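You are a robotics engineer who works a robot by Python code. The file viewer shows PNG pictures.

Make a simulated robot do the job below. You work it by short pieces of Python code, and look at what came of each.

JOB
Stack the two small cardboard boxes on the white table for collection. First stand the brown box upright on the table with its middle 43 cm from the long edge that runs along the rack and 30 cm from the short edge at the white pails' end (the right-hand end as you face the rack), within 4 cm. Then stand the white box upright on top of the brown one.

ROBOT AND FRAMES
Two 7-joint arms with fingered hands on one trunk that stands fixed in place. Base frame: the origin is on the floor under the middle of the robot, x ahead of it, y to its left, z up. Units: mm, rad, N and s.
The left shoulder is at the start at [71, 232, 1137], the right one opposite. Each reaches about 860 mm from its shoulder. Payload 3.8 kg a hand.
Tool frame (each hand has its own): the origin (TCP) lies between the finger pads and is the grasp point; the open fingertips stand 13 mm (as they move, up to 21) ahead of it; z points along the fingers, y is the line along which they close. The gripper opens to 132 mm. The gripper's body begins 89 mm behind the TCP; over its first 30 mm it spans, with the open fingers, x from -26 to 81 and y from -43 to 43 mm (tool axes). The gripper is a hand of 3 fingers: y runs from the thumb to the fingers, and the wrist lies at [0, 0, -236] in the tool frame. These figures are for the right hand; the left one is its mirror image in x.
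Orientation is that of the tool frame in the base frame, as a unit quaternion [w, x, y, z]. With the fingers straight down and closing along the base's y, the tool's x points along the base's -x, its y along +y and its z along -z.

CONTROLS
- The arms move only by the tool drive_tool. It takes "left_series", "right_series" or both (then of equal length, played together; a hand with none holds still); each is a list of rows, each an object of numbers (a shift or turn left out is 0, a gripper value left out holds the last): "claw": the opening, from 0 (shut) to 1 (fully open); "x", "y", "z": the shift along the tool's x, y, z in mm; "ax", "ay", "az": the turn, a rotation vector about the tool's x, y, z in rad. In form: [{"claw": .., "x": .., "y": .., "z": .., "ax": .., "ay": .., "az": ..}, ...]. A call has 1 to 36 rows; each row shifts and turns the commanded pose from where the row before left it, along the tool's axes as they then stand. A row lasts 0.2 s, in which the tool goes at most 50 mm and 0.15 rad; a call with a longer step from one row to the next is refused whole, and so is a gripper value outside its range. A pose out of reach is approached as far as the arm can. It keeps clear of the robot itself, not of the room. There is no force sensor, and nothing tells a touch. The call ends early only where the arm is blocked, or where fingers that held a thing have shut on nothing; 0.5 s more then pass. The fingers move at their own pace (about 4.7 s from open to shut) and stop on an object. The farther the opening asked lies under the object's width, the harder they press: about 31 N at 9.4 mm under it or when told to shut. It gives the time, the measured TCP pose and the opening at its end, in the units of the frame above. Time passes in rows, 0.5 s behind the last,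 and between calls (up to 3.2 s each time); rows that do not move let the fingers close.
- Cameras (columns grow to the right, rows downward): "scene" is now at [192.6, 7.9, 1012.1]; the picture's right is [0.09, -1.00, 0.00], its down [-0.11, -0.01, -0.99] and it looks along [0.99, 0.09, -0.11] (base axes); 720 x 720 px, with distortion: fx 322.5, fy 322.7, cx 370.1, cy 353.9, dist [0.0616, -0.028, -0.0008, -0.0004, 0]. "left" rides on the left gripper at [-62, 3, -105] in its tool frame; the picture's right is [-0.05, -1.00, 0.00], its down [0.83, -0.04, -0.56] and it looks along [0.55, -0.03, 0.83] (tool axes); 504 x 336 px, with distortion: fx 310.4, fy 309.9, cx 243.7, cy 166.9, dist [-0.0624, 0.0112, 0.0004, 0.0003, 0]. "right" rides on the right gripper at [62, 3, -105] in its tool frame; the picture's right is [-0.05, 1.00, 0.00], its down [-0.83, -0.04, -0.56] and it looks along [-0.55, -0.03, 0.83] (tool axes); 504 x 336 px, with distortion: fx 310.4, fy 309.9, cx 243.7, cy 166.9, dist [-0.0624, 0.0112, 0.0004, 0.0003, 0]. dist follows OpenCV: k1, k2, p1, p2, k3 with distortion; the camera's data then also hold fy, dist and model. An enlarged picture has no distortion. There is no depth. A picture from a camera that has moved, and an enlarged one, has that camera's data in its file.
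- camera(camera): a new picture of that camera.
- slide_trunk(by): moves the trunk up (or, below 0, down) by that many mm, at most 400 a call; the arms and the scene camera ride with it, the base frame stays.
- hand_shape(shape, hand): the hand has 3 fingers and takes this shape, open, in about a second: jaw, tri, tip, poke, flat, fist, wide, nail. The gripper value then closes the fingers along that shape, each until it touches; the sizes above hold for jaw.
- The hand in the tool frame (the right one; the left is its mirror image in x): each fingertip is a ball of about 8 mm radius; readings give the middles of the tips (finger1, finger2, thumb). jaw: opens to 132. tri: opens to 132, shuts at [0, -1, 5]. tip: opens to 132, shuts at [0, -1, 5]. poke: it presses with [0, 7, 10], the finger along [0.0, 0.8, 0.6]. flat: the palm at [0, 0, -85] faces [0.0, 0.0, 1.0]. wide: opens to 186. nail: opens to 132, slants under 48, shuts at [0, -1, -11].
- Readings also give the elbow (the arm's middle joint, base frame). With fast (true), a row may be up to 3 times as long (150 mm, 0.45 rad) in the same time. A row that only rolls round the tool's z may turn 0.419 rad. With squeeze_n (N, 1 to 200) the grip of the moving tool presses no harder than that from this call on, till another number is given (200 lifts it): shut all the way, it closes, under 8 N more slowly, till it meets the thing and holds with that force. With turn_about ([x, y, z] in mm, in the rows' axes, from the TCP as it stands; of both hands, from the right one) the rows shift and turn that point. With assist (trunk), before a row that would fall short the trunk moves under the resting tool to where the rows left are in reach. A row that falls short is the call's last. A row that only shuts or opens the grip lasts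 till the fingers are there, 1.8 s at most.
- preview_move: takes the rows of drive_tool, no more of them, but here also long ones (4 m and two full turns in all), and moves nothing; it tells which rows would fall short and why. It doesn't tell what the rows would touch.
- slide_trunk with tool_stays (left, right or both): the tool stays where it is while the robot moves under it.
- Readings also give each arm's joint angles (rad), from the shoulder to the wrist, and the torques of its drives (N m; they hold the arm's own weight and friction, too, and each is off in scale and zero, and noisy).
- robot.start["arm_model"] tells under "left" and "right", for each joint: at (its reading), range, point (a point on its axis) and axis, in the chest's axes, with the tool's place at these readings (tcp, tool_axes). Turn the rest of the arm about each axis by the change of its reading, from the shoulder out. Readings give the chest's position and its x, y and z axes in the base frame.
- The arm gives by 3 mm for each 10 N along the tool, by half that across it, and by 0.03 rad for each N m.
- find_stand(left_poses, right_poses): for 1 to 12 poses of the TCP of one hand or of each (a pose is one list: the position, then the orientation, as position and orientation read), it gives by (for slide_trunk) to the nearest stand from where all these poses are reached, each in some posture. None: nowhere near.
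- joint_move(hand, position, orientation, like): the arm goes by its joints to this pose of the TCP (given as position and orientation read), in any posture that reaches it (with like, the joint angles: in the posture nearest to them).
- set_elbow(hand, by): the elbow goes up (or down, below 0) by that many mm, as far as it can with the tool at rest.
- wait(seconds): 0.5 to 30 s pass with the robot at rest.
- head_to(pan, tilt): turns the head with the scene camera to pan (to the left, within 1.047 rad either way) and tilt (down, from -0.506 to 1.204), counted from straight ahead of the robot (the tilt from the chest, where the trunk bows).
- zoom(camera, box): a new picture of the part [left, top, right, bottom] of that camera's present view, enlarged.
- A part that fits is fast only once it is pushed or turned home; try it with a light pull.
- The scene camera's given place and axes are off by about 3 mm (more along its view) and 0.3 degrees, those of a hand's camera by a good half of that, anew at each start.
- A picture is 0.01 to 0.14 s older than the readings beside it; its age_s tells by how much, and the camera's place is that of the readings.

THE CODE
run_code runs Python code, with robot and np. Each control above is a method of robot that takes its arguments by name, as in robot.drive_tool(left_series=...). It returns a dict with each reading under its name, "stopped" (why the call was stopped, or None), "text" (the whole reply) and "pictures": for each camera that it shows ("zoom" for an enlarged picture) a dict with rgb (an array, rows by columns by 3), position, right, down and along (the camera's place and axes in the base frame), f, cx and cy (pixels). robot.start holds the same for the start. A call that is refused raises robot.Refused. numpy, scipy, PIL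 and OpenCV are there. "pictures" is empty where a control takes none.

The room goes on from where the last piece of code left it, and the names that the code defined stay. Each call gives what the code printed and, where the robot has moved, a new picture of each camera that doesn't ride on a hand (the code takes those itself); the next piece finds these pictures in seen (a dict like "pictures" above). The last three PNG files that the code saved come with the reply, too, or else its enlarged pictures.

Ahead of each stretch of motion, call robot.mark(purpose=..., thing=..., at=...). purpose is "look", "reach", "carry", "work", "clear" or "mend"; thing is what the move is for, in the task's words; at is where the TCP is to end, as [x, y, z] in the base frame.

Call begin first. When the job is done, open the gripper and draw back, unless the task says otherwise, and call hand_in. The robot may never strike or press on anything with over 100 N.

Request:
begin()

```text
The code runs in /workdir/runs/start0.
time_s: 0.0
left_position: [248.7, 176.4, 1237.3]
left_orientation: [0.0, 0.001, 1.0, -0.001]
left_gripper_width: 131.7
left_shape: jaw
left_fingertips: [[-12.1, 74.1, 4.8], [12.4, 73.8, 4.9], [0.2, -75.2, 4.1]]
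left_joint angles: [2.581, 1.339, -0.998, 2.004, -0.562, 2.011, 0.024]
left_joint torques: [7.34, -1.48, 3.47, -4.01, -0.01, 0.08, 0.02]
left_elbow: [235.4, 435.8, 1325.7]
right_position: [364.3, -73.7, 1286.3]
right_orientation: [-0.001, 0.001, 1.0, 0.001]
right_gripper_width: 132.1
right_shape: jaw
right_fingertips: [[11.3, 73.5, 4.9], [-11.7, 74.0, 5.6], [-0.4, -74.3, 4.8]]
right_joint angles: [2.751, 0.942, -1.363, 1.417, 2.37, -2.011, -0.286]
right_joint torques: [11.73, 1.27, 3.3, -3.63, -0.05, 0.0, 0.09]
right_elbow: [272.3, -318.8, 1378.6]
trunk travel left (down, up): [-413.0, 69.0]
chest position: [29.4, 0.1, 1114.1]
chest axes: [[0.9273, -0.0002, -0.3742], [0.0002, 1.0, 0.0], [0.3742, -0.0001, 0.9273]]
head pan, tilt: [0.086, 0.11]
at 0 s; pictures: scene
```

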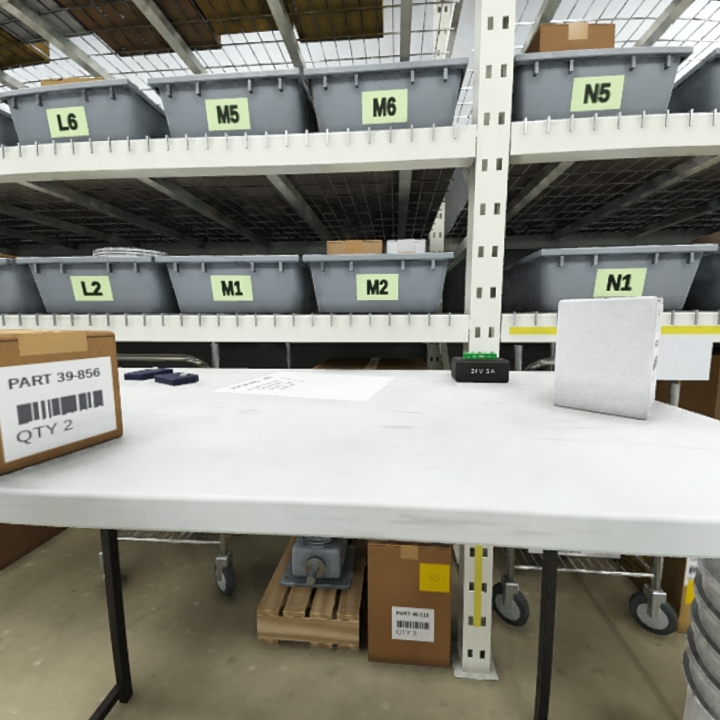

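```python
import json
s=robot.start
for k,v in s.items():
    if k not in('pictures','text'): print(k, v)
p=s['pictures']['scene']
print({k:v for k,v in p.items() if k!='rgb'})
from PIL import Image
for c in ['left','right']:
    r=robot.camera(camera=c)
    q=r['pictures'][c]
    print({k:v for k,v in q.items() if k!='rgb'})
    Image.fromarray(q['rgb']).save(c+'0.png')
```

```text
stopped None
time_s 0.0
left_position [248.7, 176.4, 1237.3]
left_orientation [0.0, 0.001, 1.0, -0.001]
left_gripper_width 131.7
left_shape jaw
left_fingertips [[-12.1, 74.1, 4.8], [12.4, 73.8, 4.9], [0.2, -75.2, 4.1]]
left_joint angles [2.581, 1.339, -0.998, 2.004, -0.562, 2.011, 0.024]
left_joint torques [7.34, -1.48, 3.47, -4.01, -0.01, 0.08, 0.02]
left_elbow [235.4, 435.8, 1325.7]
right_position [364.3, -73.7, 1286.3]
right_orientation [-0.001, 0.001, 1.0, 0.001]
right_gripper_width 132.1
right_shape jaw
right_fingertips [[11.3, 73.5, 4.9], [-11.7, 74.0, 5.6], [-0.4, -74.3, 4.8]]
right_joint angles [2.751, 0.942, -1.363, 1.417, 2.37, -2.011, -0.286]
right_joint torques [11.73, 1.27, 3.3, -3.63, -0.05, 0.0, 0.09]
right_elbow [272.3, -318.8, 1378.6]
trunk travel left (down, up) [-413.0, 69.0]
chest position [29.4, 0.1, 1114.1]
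chest axes [[0.9273, -0.0002, -0.3742], [0.0002, 1.0, 0.0], [0.3742, -0.0001, 0.9273]]
head pan, tilt [0.086, 0.11]
arm_model {'left': {'at': [2.58047, 1.33814, -0.99903, 2.00399, -0.56147, 2.00992, 0.02374], 'range': [[-1.15192, 2.96706], [-0.40143, 2.56563], [-2.56563, 2.56563], [0.03491, 2.51327], [-2.86234, 2.86234], [-2.00713, 2.00713], [-3.00197, 3.00197]], 'point': [[20.0, 173.9, 0.0], [30.9, 231.8, 36.0], [57.0, 299.1, 100.3], [115.8, 436.2, 272.2], [105.1, 360.4, 336.1], [68.8, 177.4, 414.6], [89.4, 177.3, 363.6]], 'axis': [[0.0, -0.9553, -0.2955], [-0.8467, -0.1573, 0.5084], [-0.2702, -0.6959, -0.6653], [0.9601, -0.2469, -0.1317], [0.1793, 0.9042, -0.3876], [0.927, -0.0234, 0.3743], [-0.3744, 0.0016, 0.9273]], 'slides': [False, False, False, False, False, False, False], 'tcp': [157.3, 177.0, 195.4], 'tool_axes': [[-0.9273, -0.0004, -0.3744], [0.0002, 1.0, -0.0016], [0.3744, -0.0016, -0.9273]]}, 'right': {'at': [2.75099, 0.94195, -1.36258, 1.41808, 2.37051, -2.0101, -0.28571], 'range': [[-1.15192, 2.96706], [-0.40143, 2.56563], [-2.56563, 2.56563], [0.03491, 2.51327], [-2.86234, 2.86234], [-2.00713, 2.00713], [-3.00197, 3.00197]], 'point': [[20.0, -173.9, 0.0], [27.8, -231.3, 37.5], [57.3, -265.5, 123.0], [127.0, -317.6, 333.3], [143.2, -249.5, 404.4], [159.0, -74.0, 503.8], [179.6, -73.9, 452.8]], 'axis': [[0.0, -0.9553, 0.2955], [0.9247, -0.1125, -0.3637], [0.3049, -0.3532, 0.8845], [-0.9518, -0.0818, 0.2955], [0.078, 0.8674, 0.4915], [0.8893, -0.2834, 0.359], [0.3747, 0.0014, -0.9271]], 'slides': [False, False, False, False, False, False, False], 'tcp': [247.6, -73.7, 284.7], 'tool_axes': [[-0.9271, 0.0016, -0.3747], [0.0009, 1.0, 0.0019], [0.3747, 0.0014, -0.9271]]}}
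{'position': array([ 192.6,    7.9, 1012.1]), 'right': array([ 0.086 , -0.9963,  0.    ]), 'down': array([-0.1089, -0.0094, -0.994 ]), 'along': array([ 0.9903,  0.0855, -0.1093]), 'f': 322.5, 'cx': 370.1, 'cy': 353.9, 'fy': 322.7, 'dist': array([ 0.0616, -0.028 , -0.0008, -0.0004,  0.    ]), 'model': 'radial', 'age_s': 0.04}
{'position': array([ 309.6,  180.4, 1342.3]), 'right': array([ 0.0517, -0.9986,  0.0013]), 'down': array([-0.831 , -0.0423,  0.5546]), 'along': array([-0.5538, -0.0298, -0.8321]), 'f': 310.4, 'cx': 243.7, 'cy': 166.9, 'fy': 309.9, 'dist': array([-0.0624,  0.0112,  0.0004,  0.0003,  0.    ]), 'model': 'radial', 'age_s': 0.037}
{'position': array([ 304.1,  -69.7, 1392.4]), 'right': array([0.0537, 0.9986, 0.0019]), 'down': array([ 0.8298, -0.0457,  0.5562]), 'along': array([ 0.5554, -0.0283, -0.8311]), 'f': 310.4, 'cx': 243.7, 'cy': 166.9, 'fy': 309.9, 'dist': array([-0.0624,  0.0112,  0.0004,  0.0003,  0.    ]), 'model': 'radial', 'age_s': 0.028}
at 0 s; pictures: left0.png, right0.png
```

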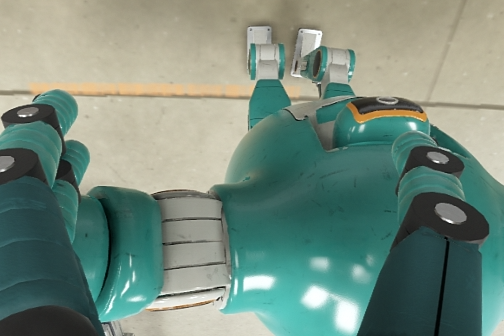

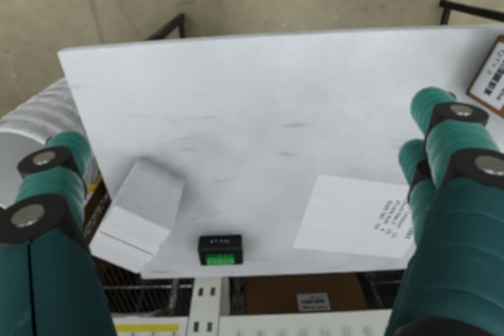

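```python
import cv2
from scipy.spatial.transform import Rotation as Rot
def ray(p,u,v):
    K=np.array([[p['f'],0,p['cx']],[0,p.get('fy',p['f']),p['cy']],[0,0,1.]])
    d=p.get('dist',None)
    d=np.zeros(5) if d is None else np.array(d,float)
    n=cv2.undistortPointsIter(np.array([[[u,v]]],float),K,d,None,None,(3,100,1e-9))[0,0]
    r=n[0]*np.array(p['right'])+n[1]*np.array(p['down'])+np.array(p['along'])
    return np.array(p['position'],float), r/np.linalg.norm(r)
def proj(p,X):
    X=np.atleast_2d(np.array(X,float))-p['position']
    c=np.stack([X@p['right'],X@p['down'],X@p['along']],1)
    K=np.array([[p['f'],0,p['cx']],[0,p.get('fy',p['f']),p['cy']],[0,0,1.]])
    d=p.get('dist',None)
    d=np.zeros(5) if d is None else np.array(d,float)
    return cv2.projectPoints(c,np.zeros(3),np.zeros(3),K,d)[0][:,0]
def onz(p,u,v,z):
    o,r=ray(p,u,v); return o+r*(z-o[2])/r[2]
def tri(*obs):
    A=np.zeros((3,3));b=np.zeros(3);L=[]
    for p,u,v in obs:
        o,r=ray(p,u,v);M=np.eye(3)-np.outer(r,r);A+=M;b+=M@o;L.append((o,M))
    X=np.linalg.solve(A,b)
    return X,[round(float(np.linalg.norm(M@(X-o))),1) for o,M in L]
def cam(c):
    return robot.camera(camera=c)['pictures'][c]
def zoom(c,box,name=None):
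    z=robot.zoom(camera=c,box=box)['pictures']['zoom']
    if name: Image.fromarray(z['rgb']).save(name)
    return z
np.set_printoptions(precision=3,suppress=True)
S0=cam('scene');R0=cam('right')
zR1=zoom('right',[30,20,290,300],'a.png')
zR2=zoom('right',[384,0,504,150],'b.png')
zS1=zoom('scene',[520,270,720,470],'c.png')
for z in (zR1,zR2,zS1): print(z['rgb'].shape,{k:v for k,v in z.items() if k!='rgb'})
```

```text
(332, 504, 3) {'position': array([ 304.1,  -69.7, 1392.4]), 'right': array([0.054, 0.999, 0.002]), 'down': array([ 0.83 , -0.046,  0.556]), 'along': array([ 0.555, -0.028, -0.831]), 'f': 352.4, 'cx': 313.2, 'cy': 174.3, 'age_s': 0.028}
(332, 504, 3) {'position': array([ 304.1,  -69.7, 1392.4]), 'right': array([0.054, 0.999, 0.002]), 'down': array([ 0.83 , -0.046,  0.556]), 'along': array([ 0.555, -0.028, -0.831]), 'f': 644.0, 'cx': -68.6, 'cy': 367.4, 'age_s': 0.028}
(720, 720, 3) {'position': array([ 192.6,    7.9, 1012.1]), 'right': array([ 0.086, -0.996,  0.   ]), 'down': array([-0.109, -0.009, -0.994]), 'along': array([ 0.99 ,  0.086, -0.109]), 'f': 1179.4, 'cx': -530.0, 'cy': 302.0, 'age_s': 0.04}
at 0 s; pictures: a.png, b.png, c.png
```

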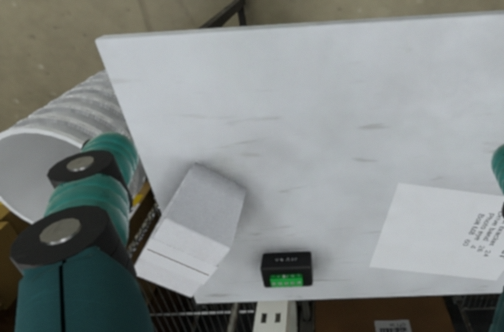

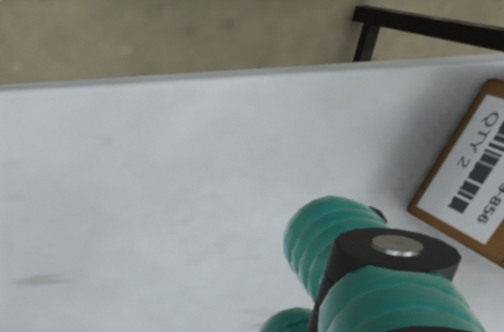

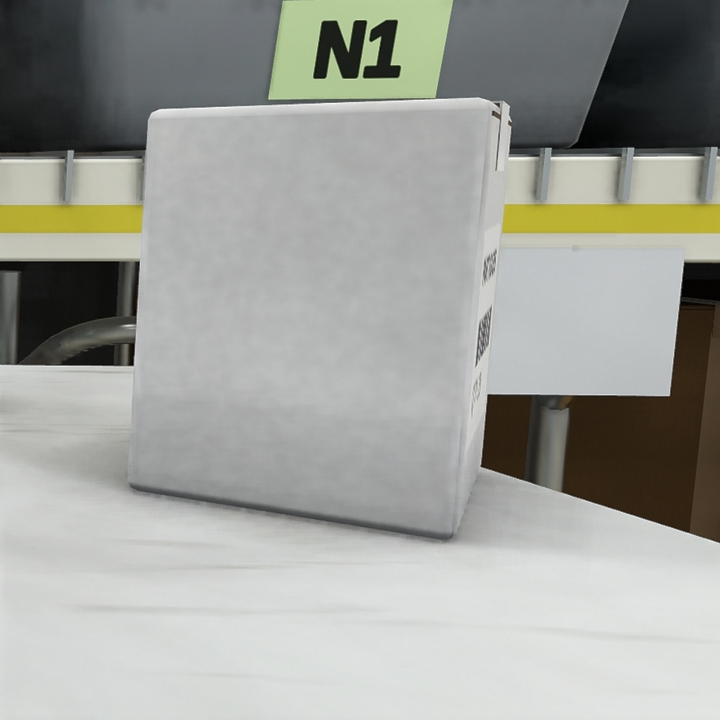

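```python
def up(p,box,s,name):
    im=Image.fromarray(p['rgb']).crop(box); im=im.resize((im.width*s,im.height*s),Image.BICUBIC); im.save(name)
print('paper near right',tri((S0,366,401),(R0,319,175)))
print('paper far right',tri((S0,394,377),(R0,294,247)))
print('white bl',tri((zS1,128,486),(zR1,246,189)))
print('white br',tri((zS1,452,541),(zR1,194,163)))
print('brown br',tri((S0,123,437),(zR2,408,209)))
print('white tl',tri((zS1,149,110),(zR1,230,249)))
print('white tr',tri((zS1,495,99),(zR1,162,218)))
zS2=zoom('scene',[0,300,200,500],'a.png')
zR3=zoom('right',[70,140,250,290],'b.png')
zR4=zoom('right',[30,20,180,120],'c.png')
```

```text
paper near right (array([667.969,  58.555, 888.687]), [3.5, 3.5])
paper far right (array([876.875,  17.912, 887.759]), [2.4, 2.4])
white bl (array([ 663.433, -208.003,  890.477]), [1.5, 1.5])
white br (array([ 605.965, -286.94 ,  888.819]), [1.4, 1.4])
brown br (array([510.81 , 305.097, 885.492]), [3.8, 3.8])
white tl (array([ 663.008, -207.459, 1035.508]), [1.0, 1.0])
white tr (array([ 601.408, -285.984, 1035.411]), [0.1, 0.1])
at 0 s; pictures: a.png, b.png, c.png
```

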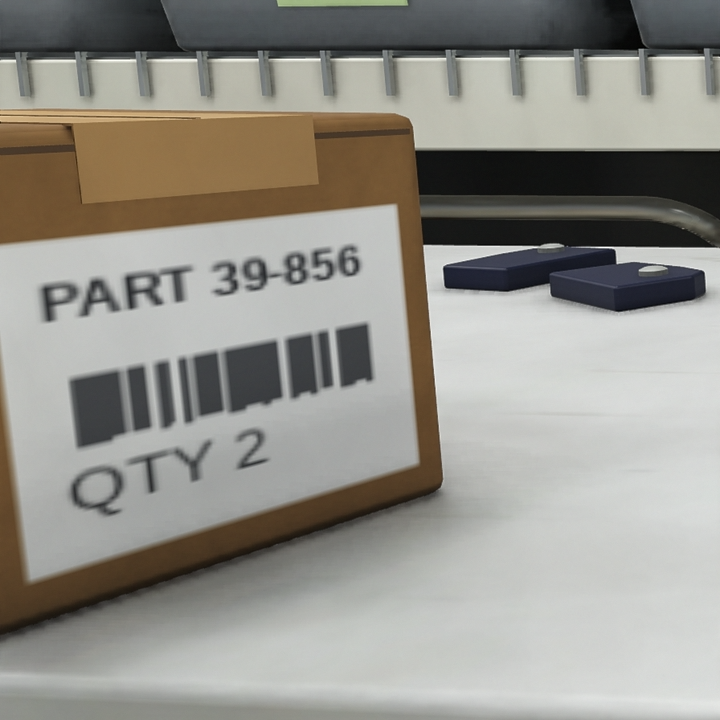

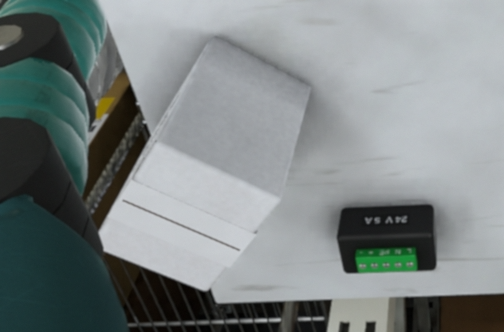

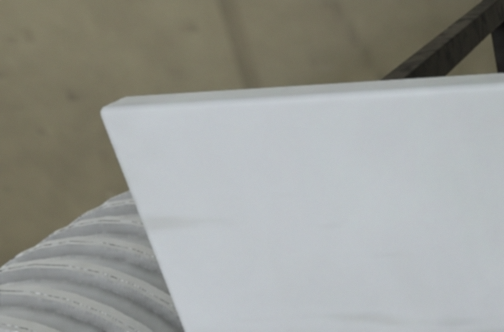

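```python
ZT=888
print('near right',onz(zR4,102,112,ZT),onz(zR1,96,39,ZT))
print('far right',onz(zR3,214,303,ZT),onz(zR1,196,303,ZT))
print('far edge',onz(zR3,500,294,ZT),onz(zR1,500,292,ZT))
print('right edge',onz(zR4,184,330,ZT),onz(zR3,147,128,ZT), onz(zS1,719,541,ZT),onz(zS1,483,466,ZT))
print('near edge',onz(zR4,500,82,ZT),onz(zR2,0,91,ZT),onz(zR2,500,58,ZT))
print('near edge S',onz(S0,0,487,ZT),onz(S0,360,505,ZT),onz(S0,719,521,ZT))
print('far edge S',onz(S0,250,368,ZT),onz(S0,430,370,ZT))
print('white top')
for u,v in [(157,140),(281,198),(208,291),(97,245)]: print(onz(zR3,u,v,1035.5))
print('white bottom')
for u,v in [(212,35),(312,85)]: print(onz(zR3,u,v,ZT))
print(onz(zS1,480,470,ZT))
print('brown bottom', onz(zR2,408,209,ZT),onz(zR2,489,79,ZT),onz(zS2,442,489,ZT),onz(zS2,0,634,ZT))
o,r=ray(zS2,412,117); 
B=onz(zS2,442,489,ZT); t=np.linalg.norm((B-o)[:2])/np.linalg.norm(r[:2]); print(o+t*r)
print('relay',onz(S0,455,382,ZT),onz(S0,508,382,ZT))
print('blue',onz(zS2,445,290,ZT),onz(zS2,615,311,ZT))
```

```text
near right [ 404.563 -373.194  888.   ] [ 402.35  -371.735  888.   ]
far right [ 978.888 -373.906  888.   ] [ 978.604 -372.292  888.   ]
far edge [981.173 -30.316 888.   ] [978.133 310.581 888.   ]
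right edge [ 523.612 -373.835  888.   ] [ 706.4   -374.032  888.   ] [ 615.669 -380.1    888.   ] [ 718.554 -378.931  888.   ]
near edge [ 401.269 -172.201  888.   ] [400.761 -23.634 888.   ] [397.998 332.912 888.   ]
near edge S [400.589 298.601 888.   ] [396.749  32.278 888.   ] [ 401.332 -188.63   888.   ]
far edge S [968.846 376.603 888.   ] [974.615 -69.974 888.   ]
white top
[ 599.834 -281.26  1035.5  ]
[ 660.892 -205.107 1035.5  ]
[ 765.458 -286.13  1035.5  ]
[ 704.26  -359.667 1035.5  ]
white bottom
[ 604.497 -285.035  888.   ]
[ 663.797 -205.121  888.   ]
[ 711.196 -372.495  888.   ]
brown bottom [508.178 307.083 888.   ] [411.8   330.997 888.   ] [505.809 295.431 888.   ] [414.322 318.45  888.   ]
[506.012 295.21  997.187]
relay [ 829.361 -104.129  888.   ] [ 839.558 -206.518  888.   ]
blue [793.924 548.177 888.   ] [749.003 416.444 888.   ]
at 0 s; pictures: none, as the robot has not moved
```

```python
robot.mark(purpose='look',thing='brown box',at=[248.7,176.4,1237.3])
r=robot.head_to(pan=0.48,tilt=0.11)
print(r['text'])
S1=cam('scene')
print({k:v for k,v in S1.items() if k!='rgb'})
print(proj(S1,[[506,297,888],[400,322,888],[400,322,997]]))
zS3=zoom('scene',[130,300,310,480],'a.png')
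```

```text
time_s: 1.3
left_position: [248.7, 176.4, 1237.3]
left_orientation: [0.0, 0.001, 1.0, -0.001]
left_gripper_width: 131.7
left_shape: jaw
left_fingertips: [[-12.1, 74.1, 4.8], [12.4, 73.8, 4.9], [0.2, -75.2, 4.1]]
left_joint angles: [2.581, 1.339, -0.998, 2.004, -0.562, 2.011, 0.024]
left_joint torques: [7.35, -1.48, 3.37, -3.86, -0.01, 0.07, 0.01]
left_elbow: [235.4, 435.8, 1325.7]
right_position: [364.3, -73.7, 1286.3]
right_orientation: [-0.001, 0.001, 1.0, 0.001]
right_gripper_width: 132.1
right_shape: jaw
right_fingertips: [[11.3, 73.5, 4.9], [-11.7, 74.0, 5.6], [-0.4, -74.3, 4.8]]
right_joint angles: [2.751, 0.942, -1.363, 1.417, 2.37, -2.011, -0.286]
right_joint torques: [11.8, 1.35, 3.66, -3.42, -0.03, 0.02, 0.07]
right_elbow: [272.3, -318.8, 1378.6]
trunk travel left (down, up): [-413.0, 69.0]
chest position: [29.4, 0.1, 1114.1]
chest axes: [[0.9273, 0.0, -0.3742], [0.0, 1.0, 0.0], [0.3742, 0.0, 0.9273]]
head pan, tilt: [0.478, 0.11]
{'position': array([ 182.6,   42.4, 1012.1]), 'right': array([ 0.46 , -0.888,  0.   ]), 'down': array([-0.097, -0.05 , -0.994]), 'along': array([ 0.882,  0.457, -0.109]), 'f': 322.5, 'cx': 370.1, 'cy': 353.9, 'fy': 322.7, 'dist': array([ 0.062, -0.028, -0.001, -0.   ,  0.   ]), 'model': 'radial', 'age_s': 0.031}
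[[309.911 415.639]
 [224.623 440.458]
 [219.524 333.367]]
at 1 s; pictures: scene, a.png
```

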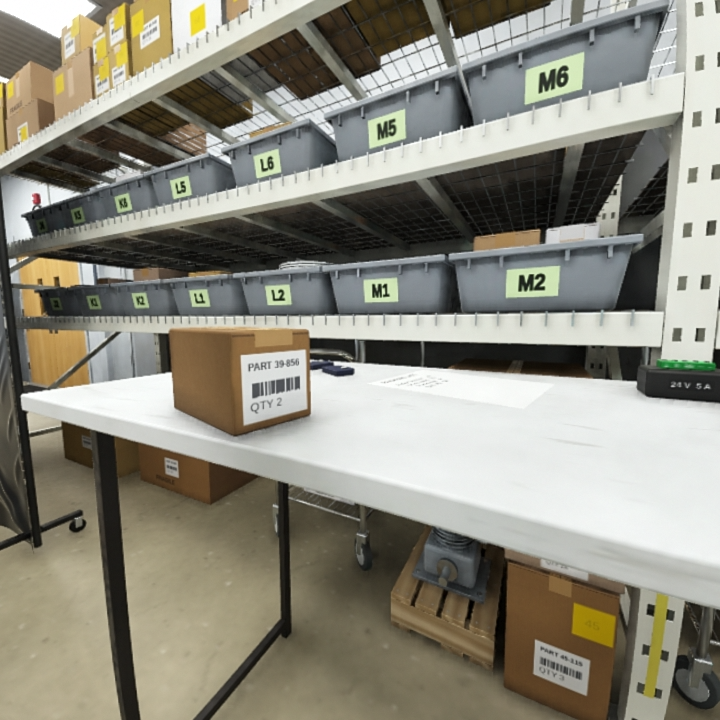

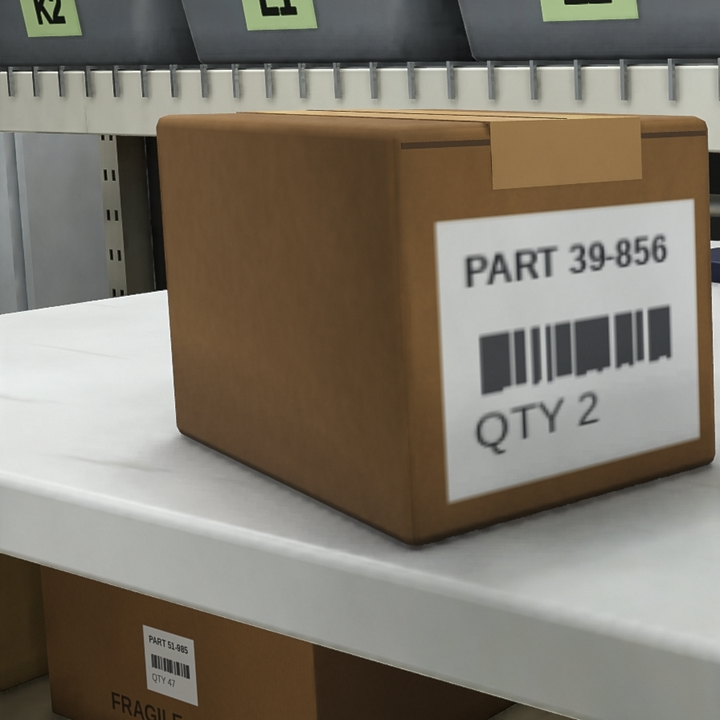

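```python
for z in (884,886,888):
    a=onz(zS3,178,432,z);b=onz(zS3,414,548,z);c=onz(zS3,716,462,z)
    print(z,a,b,c,np.linalg.norm(a-b),np.linalg.norm(c-b),np.degrees(np.arctan2(*(a-b)[1::-1])),np.degrees(np.arctan2(*(c-b)[1::-1])),(a+c)/2)
print(tri((zS3,414,548),(zR2,489,78)),tri((zS3,716,462),(zR2,407,209),(zS2,442,489)))
for (u,v),B in (((157,116),a),((400,119),b),((708,118),c)):
    o,r=ray(zS3,u,v); t=np.linalg.norm((B-o)[:2])/np.linalg.norm(r[:2]); print(o+t*r)
print('left near corner',onz(S1,20,395,887))
print('rack',tri((S0,469,335),(S1,663,335)))
zS4=zoom('scene',[350,340,580,430],'a.png')
zR5=zoom('right',[270,160,430,290],'b.png')
zR6=zoom('right',[150,220,330,336],'c.png')
```

```text
884 [459.517 499.15  884.   ] [418.297 329.147 884.   ] [519.235 305.144 884.   ] 174.92900835919582 103.75231288244815 76.37071494796066 -13.376658827795577 [489.376 402.147 884.   ]
886 [455.194 492.019 886.   ] [414.617 324.67  886.   ] [513.979 301.042 886.   ] 172.19787630050433 102.13244851269891 76.37071494796065 -13.376658827795541 [484.586 396.531 886.   ]
888 [450.87  484.888 888.   ] [410.937 320.194 888.   ] [508.723 296.94  888.   ] 169.46674424181276 100.51258414294935 76.37071494796064 -13.376658827795579 [479.797 390.914 888.   ]
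(array([413.126, 327.858, 887.107]), [3.5, 3.5]) (array([510.102, 301.601, 887.336]), [2.9, 4.9, 2.2])
[450.882 484.881 997.655]
[ 412.029  319.293 1000.514]
[508.536 297.179 998.183]
left near corner [391.208 786.119 887.   ]
rack (array([1020.162, -167.395,  973.99 ]), [3.6, 3.6])
at 1 s; pictures: a.png, b.png, c.png
```

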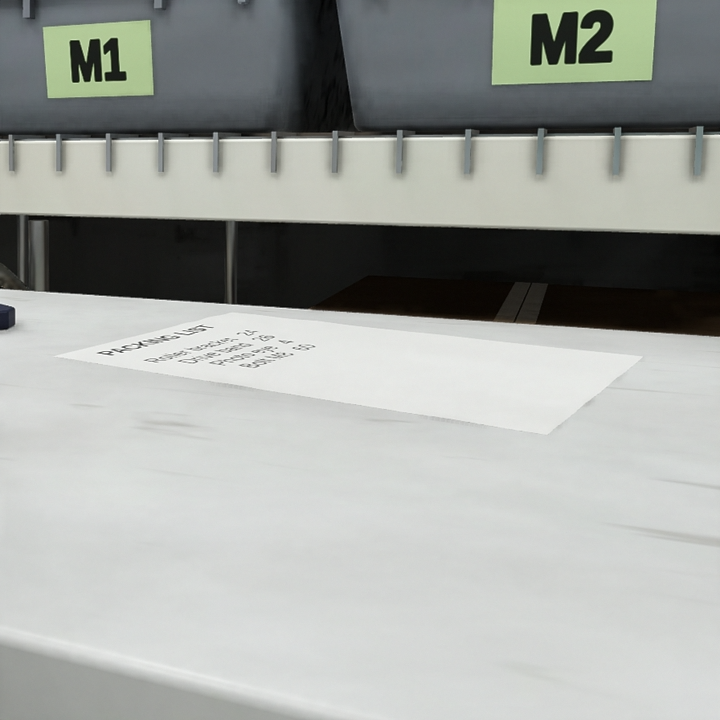

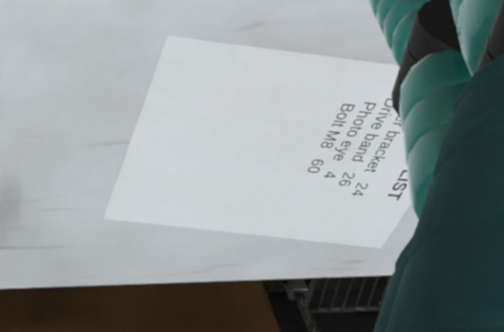

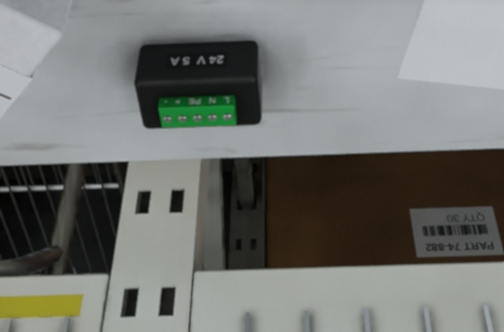

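```python
from scipy.interpolate import PchipInterpolator
def q2R(q): return Rot.from_quat([q[1],q[2],q[3],q[0]])
def R2q(R): q=R.as_quat(); return [float(q[3]),float(q[0]),float(q[1]),float(q[2])]
def Rdown(yhead,lean=0):
    # fingers down, tool y at heading yhead (deg); lean (deg) about the tool's y
    return Rot.from_euler('z',yhead-90,degrees=True)*q2R([0,0,1,0])*Rot.from_euler('y',lean,degrees=True)
def pose(p,R): return [float(x) for x in p]+R2q(R)
def state(h):
    r=robot.camera(camera='scene')
    r=r if h+'_position' in r else last
    return np.array(r[h+'_position'],float),q2R(r[h+'_orientation'])
last=r
def rows_from(p0,R0,P,Rs,claws=None):
    rows=[];p=np.array(p0,float);R=R0
    for i,(pn,Rn) in enumerate(zip(P,Rs)):
        d=R.inv().apply(pn-p);a=(R.inv()*Rn).as_rotvec()
        row=dict(x=float(d[0]),y=float(d[1]),z=float(d[2]),ax=float(a[0]),ay=float(a[1]),az=float(a[2]))
        if claws is not None and claws[i] is not None: row['claw']=float(claws[i])
        rows.append(row);p=np.array(pn,float);R=Rn
    return rows
def show(r,h):
    print('t',r['time_s'],'stopped',r['stopped'])
    for k in ('position','orientation','gripper_width','fingertips','joint angles','joint torques','elbow'): print(' ',k,r[h+'_'+k])
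    print('  chest',r['chest position'])
LP=[pose([482,395,1050],Rdown(166.5)),pose([482,395,966],Rdown(166.5)),pose([549,-75,1010],Rdown(90)),pose([549,-75,966],Rdown(90))]
RP=[pose([682,-283,1085],Rdown(51.5)),pose([682,-283,1003],Rdown(51.5)),pose([670,-270,1140],Rdown(55)),pose([549,-75,1150],Rdown(90)),pose([549,-75,1114],Rdown(90)),pose([549,-75,1200],Rdown(90))]
print(robot.find_stand(left_poses=LP)['text'])
print(robot.find_stand(right_poses=RP)['text'])
print(robot.find_stand(left_poses=LP,right_poses=RP)['text'])
pL,RL=state('left');pR,RR=state('right')
print(robot.preview_move(left_series=rows_from(pL,RL,[np.array(p[:3]) for p in LP],[q2R(p[3:]) for p in LP]))['text'])
print(robot.preview_move(right_series=rows_from(pR,RR,[np.array(p[:3]) for p in RP],[q2R(p[3:]) for p in RP]))['text'])
```

```text
by: 0.0
by: None
by: None
Traceback (most recent call last):
  File "code7", line 31, in <module>
    pL,RL=state('left');pR,RR=state('right')
          ~~~~~^^^^^^^^
  File "code7", line 12, in state
    return np.array(r[h+'_position'],float),q2R(r[h+'_orientation'])
                    ~^^^^^^^^^^^^^^^
IndexError: only integers, slices (`:`), ellipsis (`...`), numpy.newaxis (`None`) and integer or boolean arrays are valid indices
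at 1 s; pictures: scene
```

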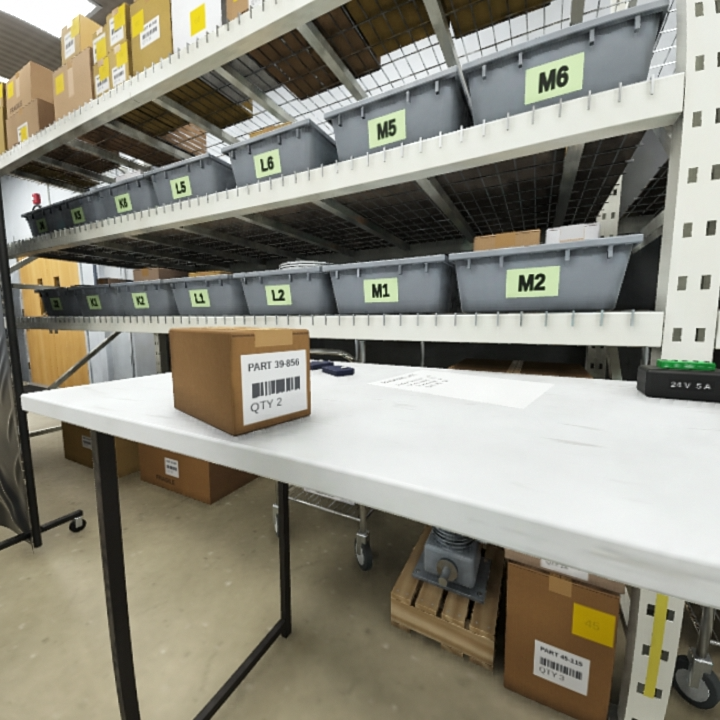

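```python
last=robot.start
def state(h): return np.array(last[h+'_position'],float),q2R(last[h+'_orientation'])
pL,RL=state('left');pR,RR=state('right')
print(robot.preview_move(left_series=rows_from(pL,RL,[np.array(p[:3]) for p in LP],[q2R(p[3:]) for p in LP]))['text'])
for lean in (-15,-25,-35):
    RP=[pose([660,-266,1085],Rdown(51.5,lean)),pose([682,-283,1003],Rdown(51.5,lean)),pose([670,-270,1140],Rdown(55,lean)),pose([549,-75,1150],Rdown(90,lean)),pose([549,-75,1114],Rdown(90,lean)),pose([500,-75,1200],Rdown(90,lean))]
    print(lean,robot.find_stand(right_poses=RP)['text'])
    print(robot.preview_move(right_series=rows_from(pR,RR,[np.array(p[:3]) for p in RP],[q2R(p[3:]) for p in RP]))['text'])
```

```text
every row is in reach
left fingertips at the last pose, as now bent (base frame): [[560.0, 0.0, 961.0], [536.0, 0.0, 961.0], [549.0, -149.0, 962.0]]
-15 by: None
every row is in reach
right fingertips at the last pose, as now bent (base frame): [[490.0, -1.0, 1192.0], [513.0, -1.0, 1199.0], [502.0, -150.0, 1197.0]]
-25 by: 0.0
every row is in reach
right fingertips at the last pose, as now bent (base frame): [[492.0, -1.0, 1191.0], [514.0, -1.0, 1201.0], [502.0, -150.0, 1197.0]]
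-35 by: 0.0
every row is in reach
right fingertips at the last pose, as now bent (base frame): [[494.0, -1.0, 1189.0], [513.0, -1.0, 1203.0], [503.0, -150.0, 1197.0]]
at 1 s; pictures: scene
```

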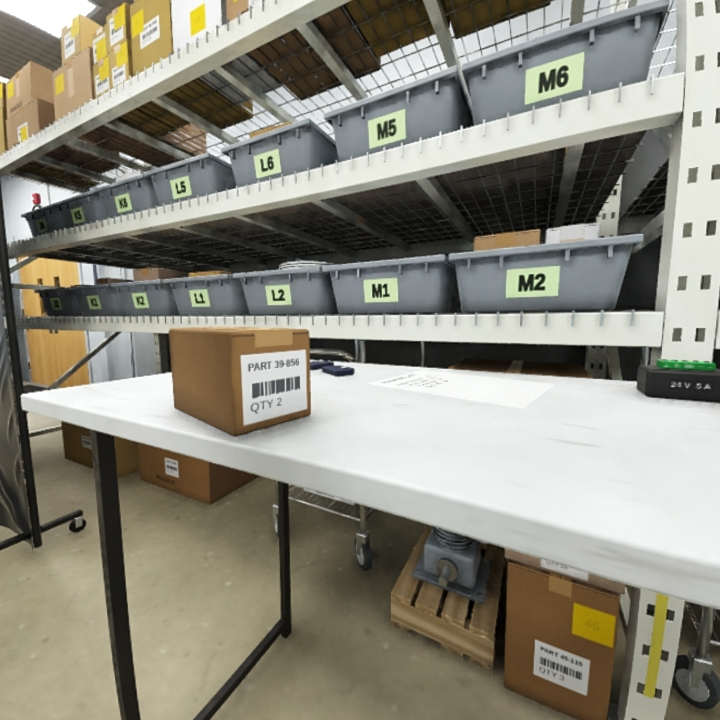

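```python
from math import comb
def bez(C,t):
    C=np.array(C,float);n=len(C)-1;t=np.asarray(t)[:,None]
    return sum(comb(n,i)*t**i*(1-t)**(n-i)*C[i] for i in range(n+1))
def sstep(x): x=np.clip(x,0,1); return x*x*(3-2*x)
def plan(h,ctrl,R1,vmax=42,wmax=0.13,rwin=(0,1),ramp=(3,3),p0=None,R0=None):
    a,b=state(h)
    p0=a if p0 is None else np.array(p0,float); R0=b if R0 is None else R0
    t=np.linspace(0,1,801);P=bez([p0]+list(ctrl),t)
    L=np.r_[0,np.cumsum(np.linalg.norm(np.diff(P,axis=0),axis=1))]
    u=L/max(L[-1],1e-9)
    x=np.clip((u-rwin[0])/(rwin[1]-rwin[0]),0,1); f=x if rwin==(0,1) else 0.5*x+0.5*sstep(x)
    rv=(R0.inv()*R1).as_rotvec();ang=np.linalg.norm(rv)
    c=np.r_[0,np.cumsum(np.maximum(np.diff(L)/vmax,np.diff(f)*ang/wmax)+1e-12)]
    n=1
    while True:
        i=np.arange(n);w=np.minimum(1,np.minimum((i+1)/(ramp[0]+1),(n-i)/(ramp[1]+1)))
        if w.sum()>=c[-1]: break
        n+=1
    s=np.cumsum(w)/w.sum()*c[-1]
    tt=np.interp(s,c,t);ff=np.interp(s,c,f)
    Pn=bez([p0]+list(ctrl),tt);Rn=[R0*Rot.from_rotvec(rv*k) for k in ff]
    return rows_from(p0,R0,Pn,Rn),Pn
def go(h,rows,**kw):
    global last
    last=robot.drive_tool(**{h+'_series':rows},**kw); show(last,h); return last
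pre=[482,396,1055]
rows,Pn=plan('left',[[380,290,1230],[482,396,1160],pre],Rdown(166.5),rwin=(0,0.9),ramp=(2,3))
print(len(rows));pv=robot.preview_move(left_series=rows)['text'];print(pv)
if pv.startswith('every'):
    robot.mark(purpose='reach',thing='brown box',at=pre)
    go('left',rows)
    L1=cam('left');up(L1,(0,0,504,336),2,'a.png')
    zS5=zoom('scene',[130,200,370,440],'b.png')
```

```text
15
every row is in reach
left fingertips at the last pose, as now bent (base frame): [[411.0, 426.0, 1050.0], [406.0, 403.0, 1050.0], [553.0, 380.0, 1051.0]]
t 4.6 stopped None
  position [482.7, 397.9, 1054.1]
  orientation [-0.001, -0.62, 0.784, 0.002]
  gripper_width 131.7
  fingertips [[-12.1, 74.1, 4.8], [12.4, 73.8, 4.9], [0.2, -75.2, 4.1]]
  joint angles [2.365, 1.625, -1.758, 1.632, -1.201, 1.674, 0.23]
  joint torques [10.07, -1.68, 6.41, -2.39, -0.03, 0.16, -0.07]
  elbow [205.7, 504.0, 1251.4]
  chest [29.6, 0.1, 1113.7]
at 5 s; pictures: scene, a.png, b.png
```

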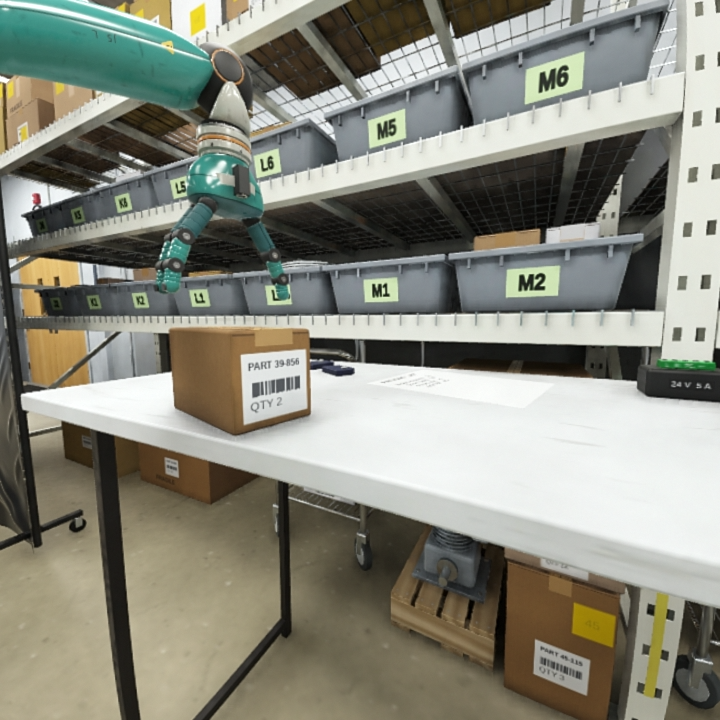

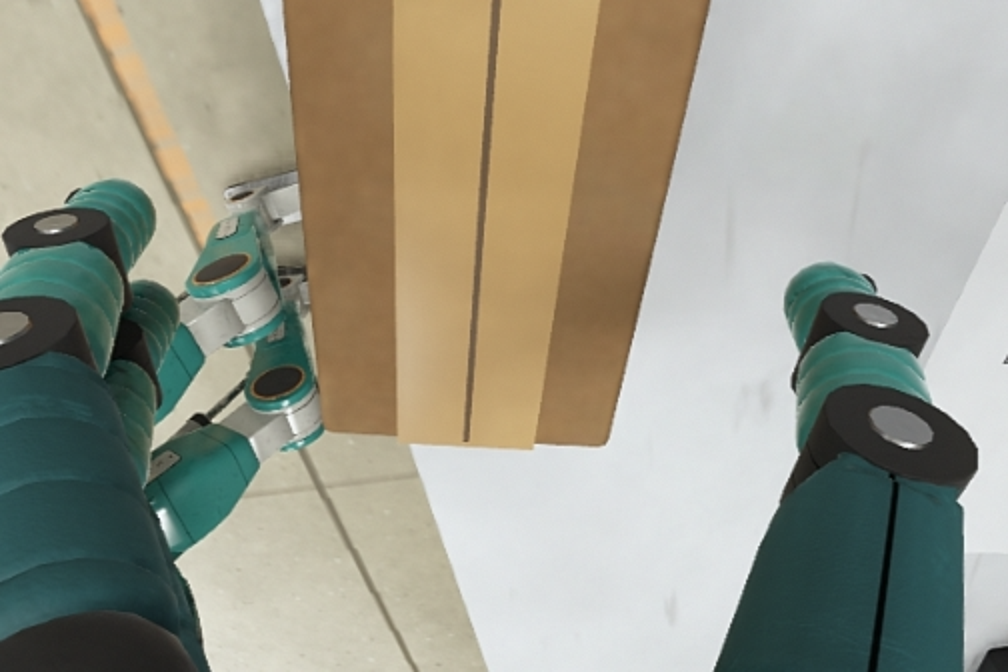

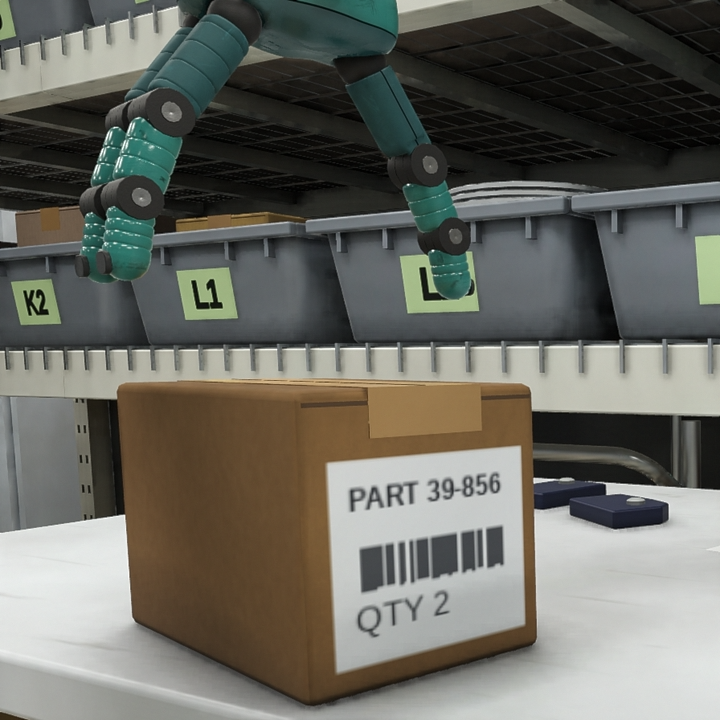

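```python
p,R=state('left')
def tool(X,h='left'):
    p,R=state(h); return R.inv().apply(np.array(X)-p)
for u,v in [(324,431),(609,446),(283,2),(711,2),(466,441),(496,2)]:
    X=onz(L1,u/2-.25,v/2-.25,998); print(X,tool(X))
print(tri((L1,324/2,431/2),(zS5,118,384)))
def onplane(pic,u,v,P0,n):
    o,r=ray(pic,u,v); return o+r*((P0-o)@n)/(r@n)
xa=R.apply([1,0,0])
for (u,v,x) in [(428,163,11),(456,237,9),(453,282,0),(360,70,0),(172,111,23),(143,199,21),(128,260,12)]:
    print(tool(onplane(zS5,u,v,p+xa*x,xa)))
print('table edge',onz(L1,410/2,446/2,ZT),onz(L1,487/2,670/2,ZT),onz(L1,260/2,2/2,ZT))
```

```text
[409.375 321.473 998.   ] [91.32  53.49  56.251]
[507.341 296.72  998.   ] [ 92.828 -47.542  55.808]
[442.932 452.467 998.   ] [-43.881  51.027  56.364]
[541.947 434.418 998.   ] [-49.139 -49.481  55.929]
[457.673 308.184 998.   ] [93.12   3.43  56.031]
[492.167 442.984 998.   ] [-46.001   0.933  56.147]
(array([ 390.081,  336.71 , 1001.443]), [24.6, 24.6])
[ 11.    -55.461 -44.812]
[  9.    -71.124 -12.76 ]
[ -0.    -74.986   7.914]
[  0.    -29.105 -82.674]
[ 23.     59.666 -45.041]
[ 21.     70.445 -12.431]
[12.    73.545  9.048]
table edge [399.65  208.599 888.   ] [398.138 -54.971 888.   ] [399.678 451.15  888.   ]
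at 5 s; pictures: none, as the robot has not moved
```

```python
gB=[479.4,391.3,982]
rows,Pn=plan('left',[[479.4,391.3,1030],gB],Rdown(165.9),vmax=28,ramp=(1,2))
rows+= [dict(claw=0.0)]
print(len(rows))
robot.mark(purpose='reach',thing='brown box',at=gB)
go('left',rows,squeeze_n=25)
print(last['text'][:300])
L2=cam('left');up(L2,(0,0,504,336),2,'a.png')
zS6=zoom('scene',[150,260,330,440],'b.png')
```

```text
6
t 8.2 stopped None
  position [476.8, 389.8, 981.6]
  orientation [-0.001, -0.616, 0.788, -0.002]
  gripper_width 95.1
  fingertips [[-12.8, 54.0, 6.3], [12.0, 54.1, 5.9], [0.3, -57.1, 4.5]]
  joint angles [2.255, 1.642, -1.819, 1.751, -1.243, 1.48, 0.264]
  joint torques [9.72, -1.1, 6.28, -1.74, 0.06, 0.26, 0.03]
  elbow [206.2, 509.3, 1238.2]
  chest [29.4, -1.2, 1115.4]
time_s: 8.2
left_position: [476.8, 389.8, 981.6]
left_orientation: [-0.001, -0.616, 0.788, -0.002]
left_gripper_width: 95.1
left_shape: jaw
left_fingertips: [[-12.8, 54.0, 6.3], [12.0, 54.1, 5.9], [0.3, -57.1, 4.5]]
left_joint angles: [2.255, 1.642, -1.819, 1.751, -1.243, 1.48, 0.264]
left_joint tor
at 8 s; pictures: scene, a.png, b.png
```

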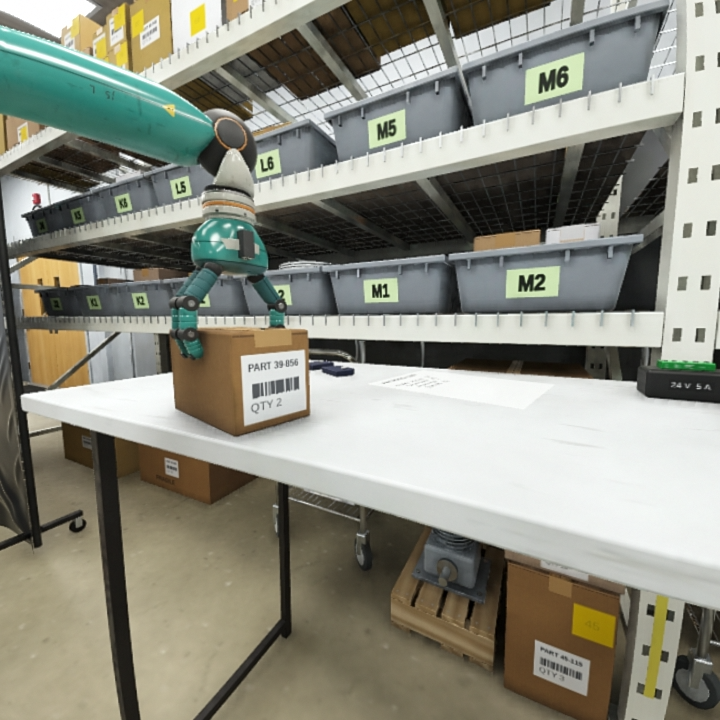

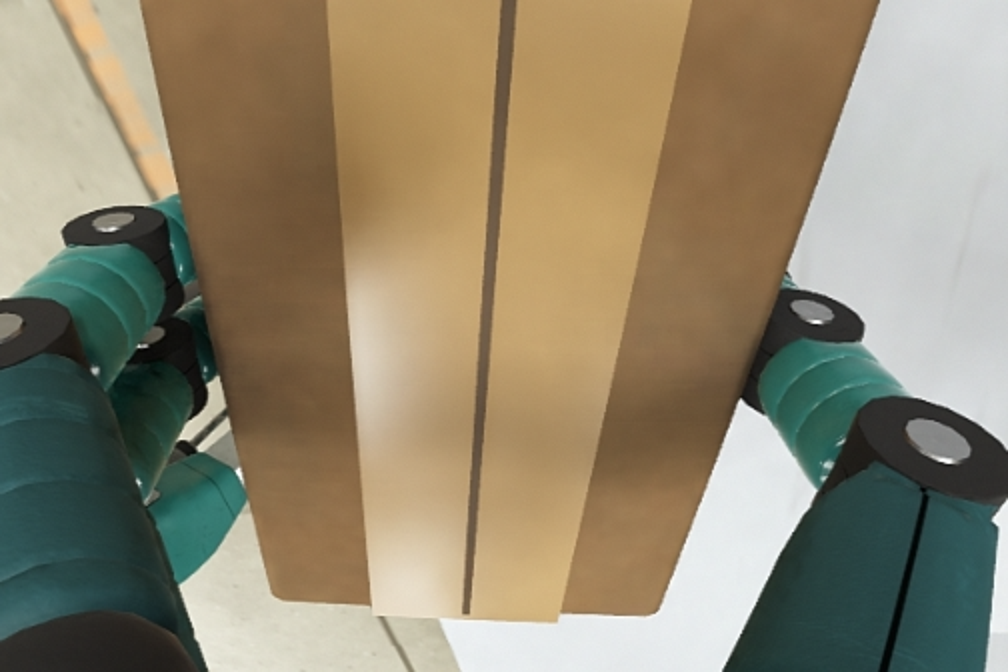

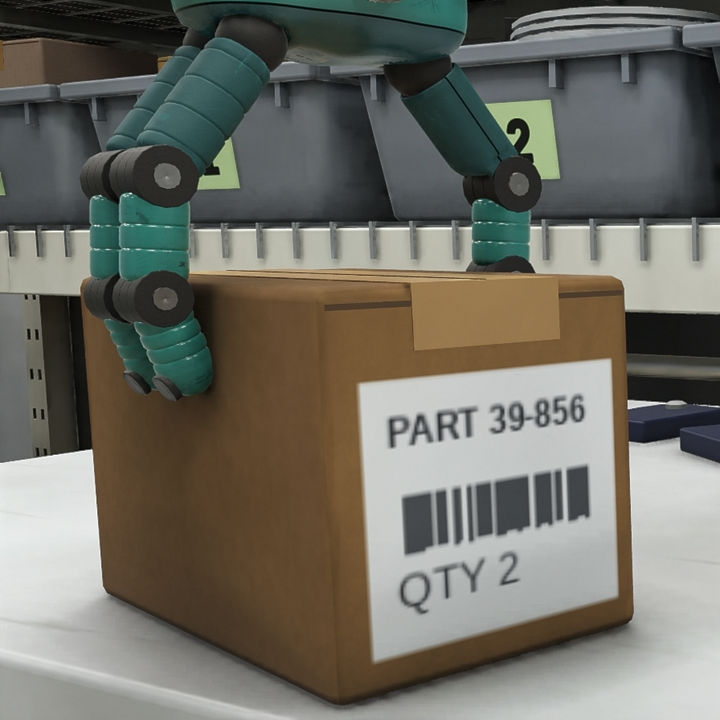

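```python
for u,v in [(271,598),(660,616),(141,2),(879,2),(467,614),(508,2)]:
    X=onz(L2,u/2-.25,v/2-.25,998); print(X,tool(X))
pg,Rg=state('left')
lift=[479,378,1022]
rows,Pn=plan('left',[[pg[0],pg[1],1010],lift],Rdown(164.5),vmax=20,ramp=(2,1))
print(len(rows))
robot.mark(purpose='carry',thing='brown box',at=[549,-75,982])
go('left',rows)
L3=cam('left');up(L3,(0,0,504,336),2,'a.png')
zS7=zoom('scene',[150,260,330,440],'b.png')
```

```text
[411.93 322.95 998.  ] [ 80.597  46.784 -16.164]
[507.003 296.705 998.   ] [ 83.116 -51.814 -15.965]
[445.435 451.035 998.   ] [-51.786  45.188 -16.696]
[540.879 432.739 998.   ] [-57.071 -51.851 -16.531]
[458.737 307.549 998.   ] [ 84.244  -2.357 -16.055]
[492.637 441.165 998.   ] [-53.602  -3.002 -16.611]
4
t 9.4 stopped None
  position [479.6, 378.8, 1023.3]
  orientation [0.002, -0.605, 0.796, 0.0]
  gripper_width 94.6
  fingertips [[-12.8, 54.0, 6.3], [12.0, 54.1, 5.9], [0.3, -57.1, 4.5]]
  joint angles [2.307, 1.621, -1.763, 1.721, -1.215, 1.583, 0.257]
  joint torques [11.52, -0.57, 7.6, -2.2, 0.01, 0.04, 0.02]
  elbow [209.1, 504.4, 1244.4]
  chest [29.6, -1.2, 1115.4]
at 9 s; pictures: scene, a.png, b.png
```

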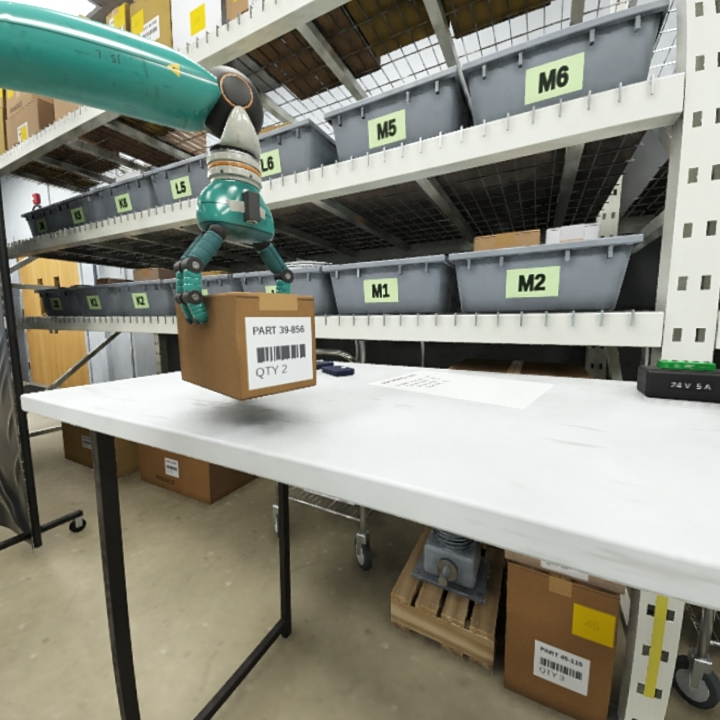

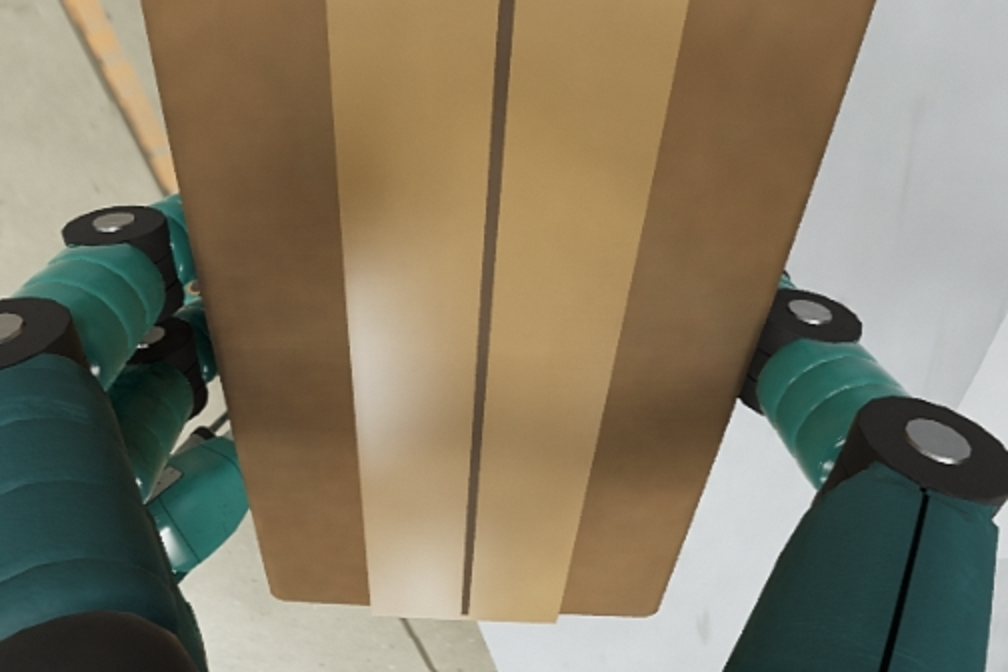

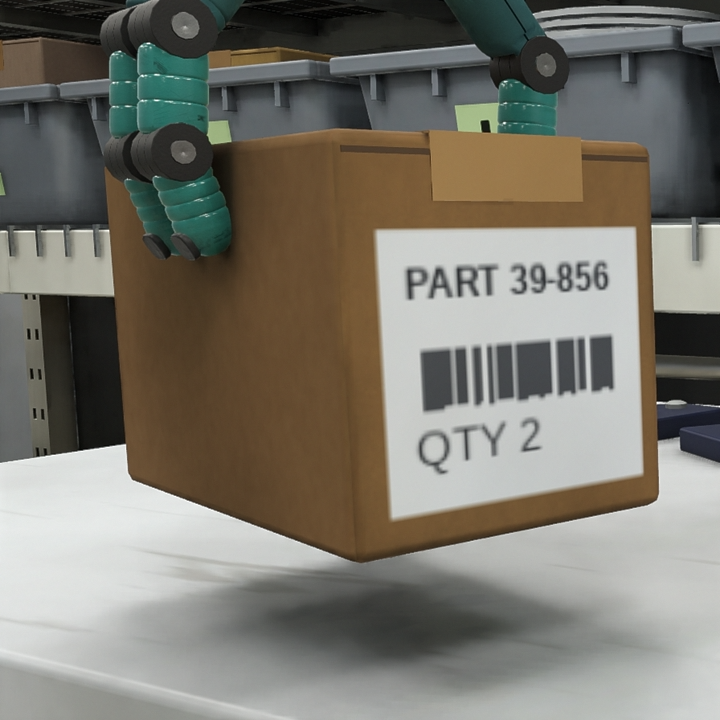

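```python
dst=[548,-73,981]
rows,Pn=plan('left',[[490,250,1045],[548,-20,1045],[548,-73,1040],[548,-73,992]],Rdown(90),vmax=40,rwin=(0,0.92),ramp=(2,3))
rows+=[dict(z=7),dict(z=4)]
print(len(rows));print(Pn[-6:]);pv=robot.preview_move(left_series=rows)['text'];print(pv)
if pv.startswith('every'):
    robot.mark(purpose='carry',thing='brown box',at=dst)
    go('left',rows)
    L4=cam('left');up(L4,(0,0,504,336),2,'a.png')
    R1=cam('right');up(R1,(0,0,504,336),2,'b.png')
    zS8=zoom('scene',[540,300,720,520],'c.png')
```

```text
17
[[ 531.229   43.883 1038.564]
 [ 537.61     4.8   1035.671]
 [ 543.495  -33.921 1029.31 ]
 [ 546.995  -61.005 1017.899]
 [ 547.962  -71.924 1001.845]
 [ 548.     -73.     992.   ]]
every row is in reach
left fingertips at the last pose, as now bent (base frame): [[559.0, -19.0, 975.0], [535.0, -19.0, 975.0], [547.0, -130.0, 976.0]]
t 12.1 stopped stopped in row 11 (left hand): the held thing left the tool; the commanded pose is now the measured one
  position [533.6, 11.8, 1034.2]
  orientation [0.001, -0.072, 0.997, 0.003]
  gripper_width 45.4
  fingertips [[-12.0, 25.8, 4.3], [11.7, 26.2, 4.7], [0.3, -36.0, 3.6]]
  joint angles [2.32, 0.679, -1.58, 1.292, -1.124, 1.557, -0.358]
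  joint torques [16.78, 4.43, 6.16, -2.12, -0.04, -0.04, 0.08]
  elbow [368.5, 257.5, 1266.6]
  chest [27.8, 0.8, 1118.3]
at 13 s; pictures: scene, a.png, b.png, c.png
```

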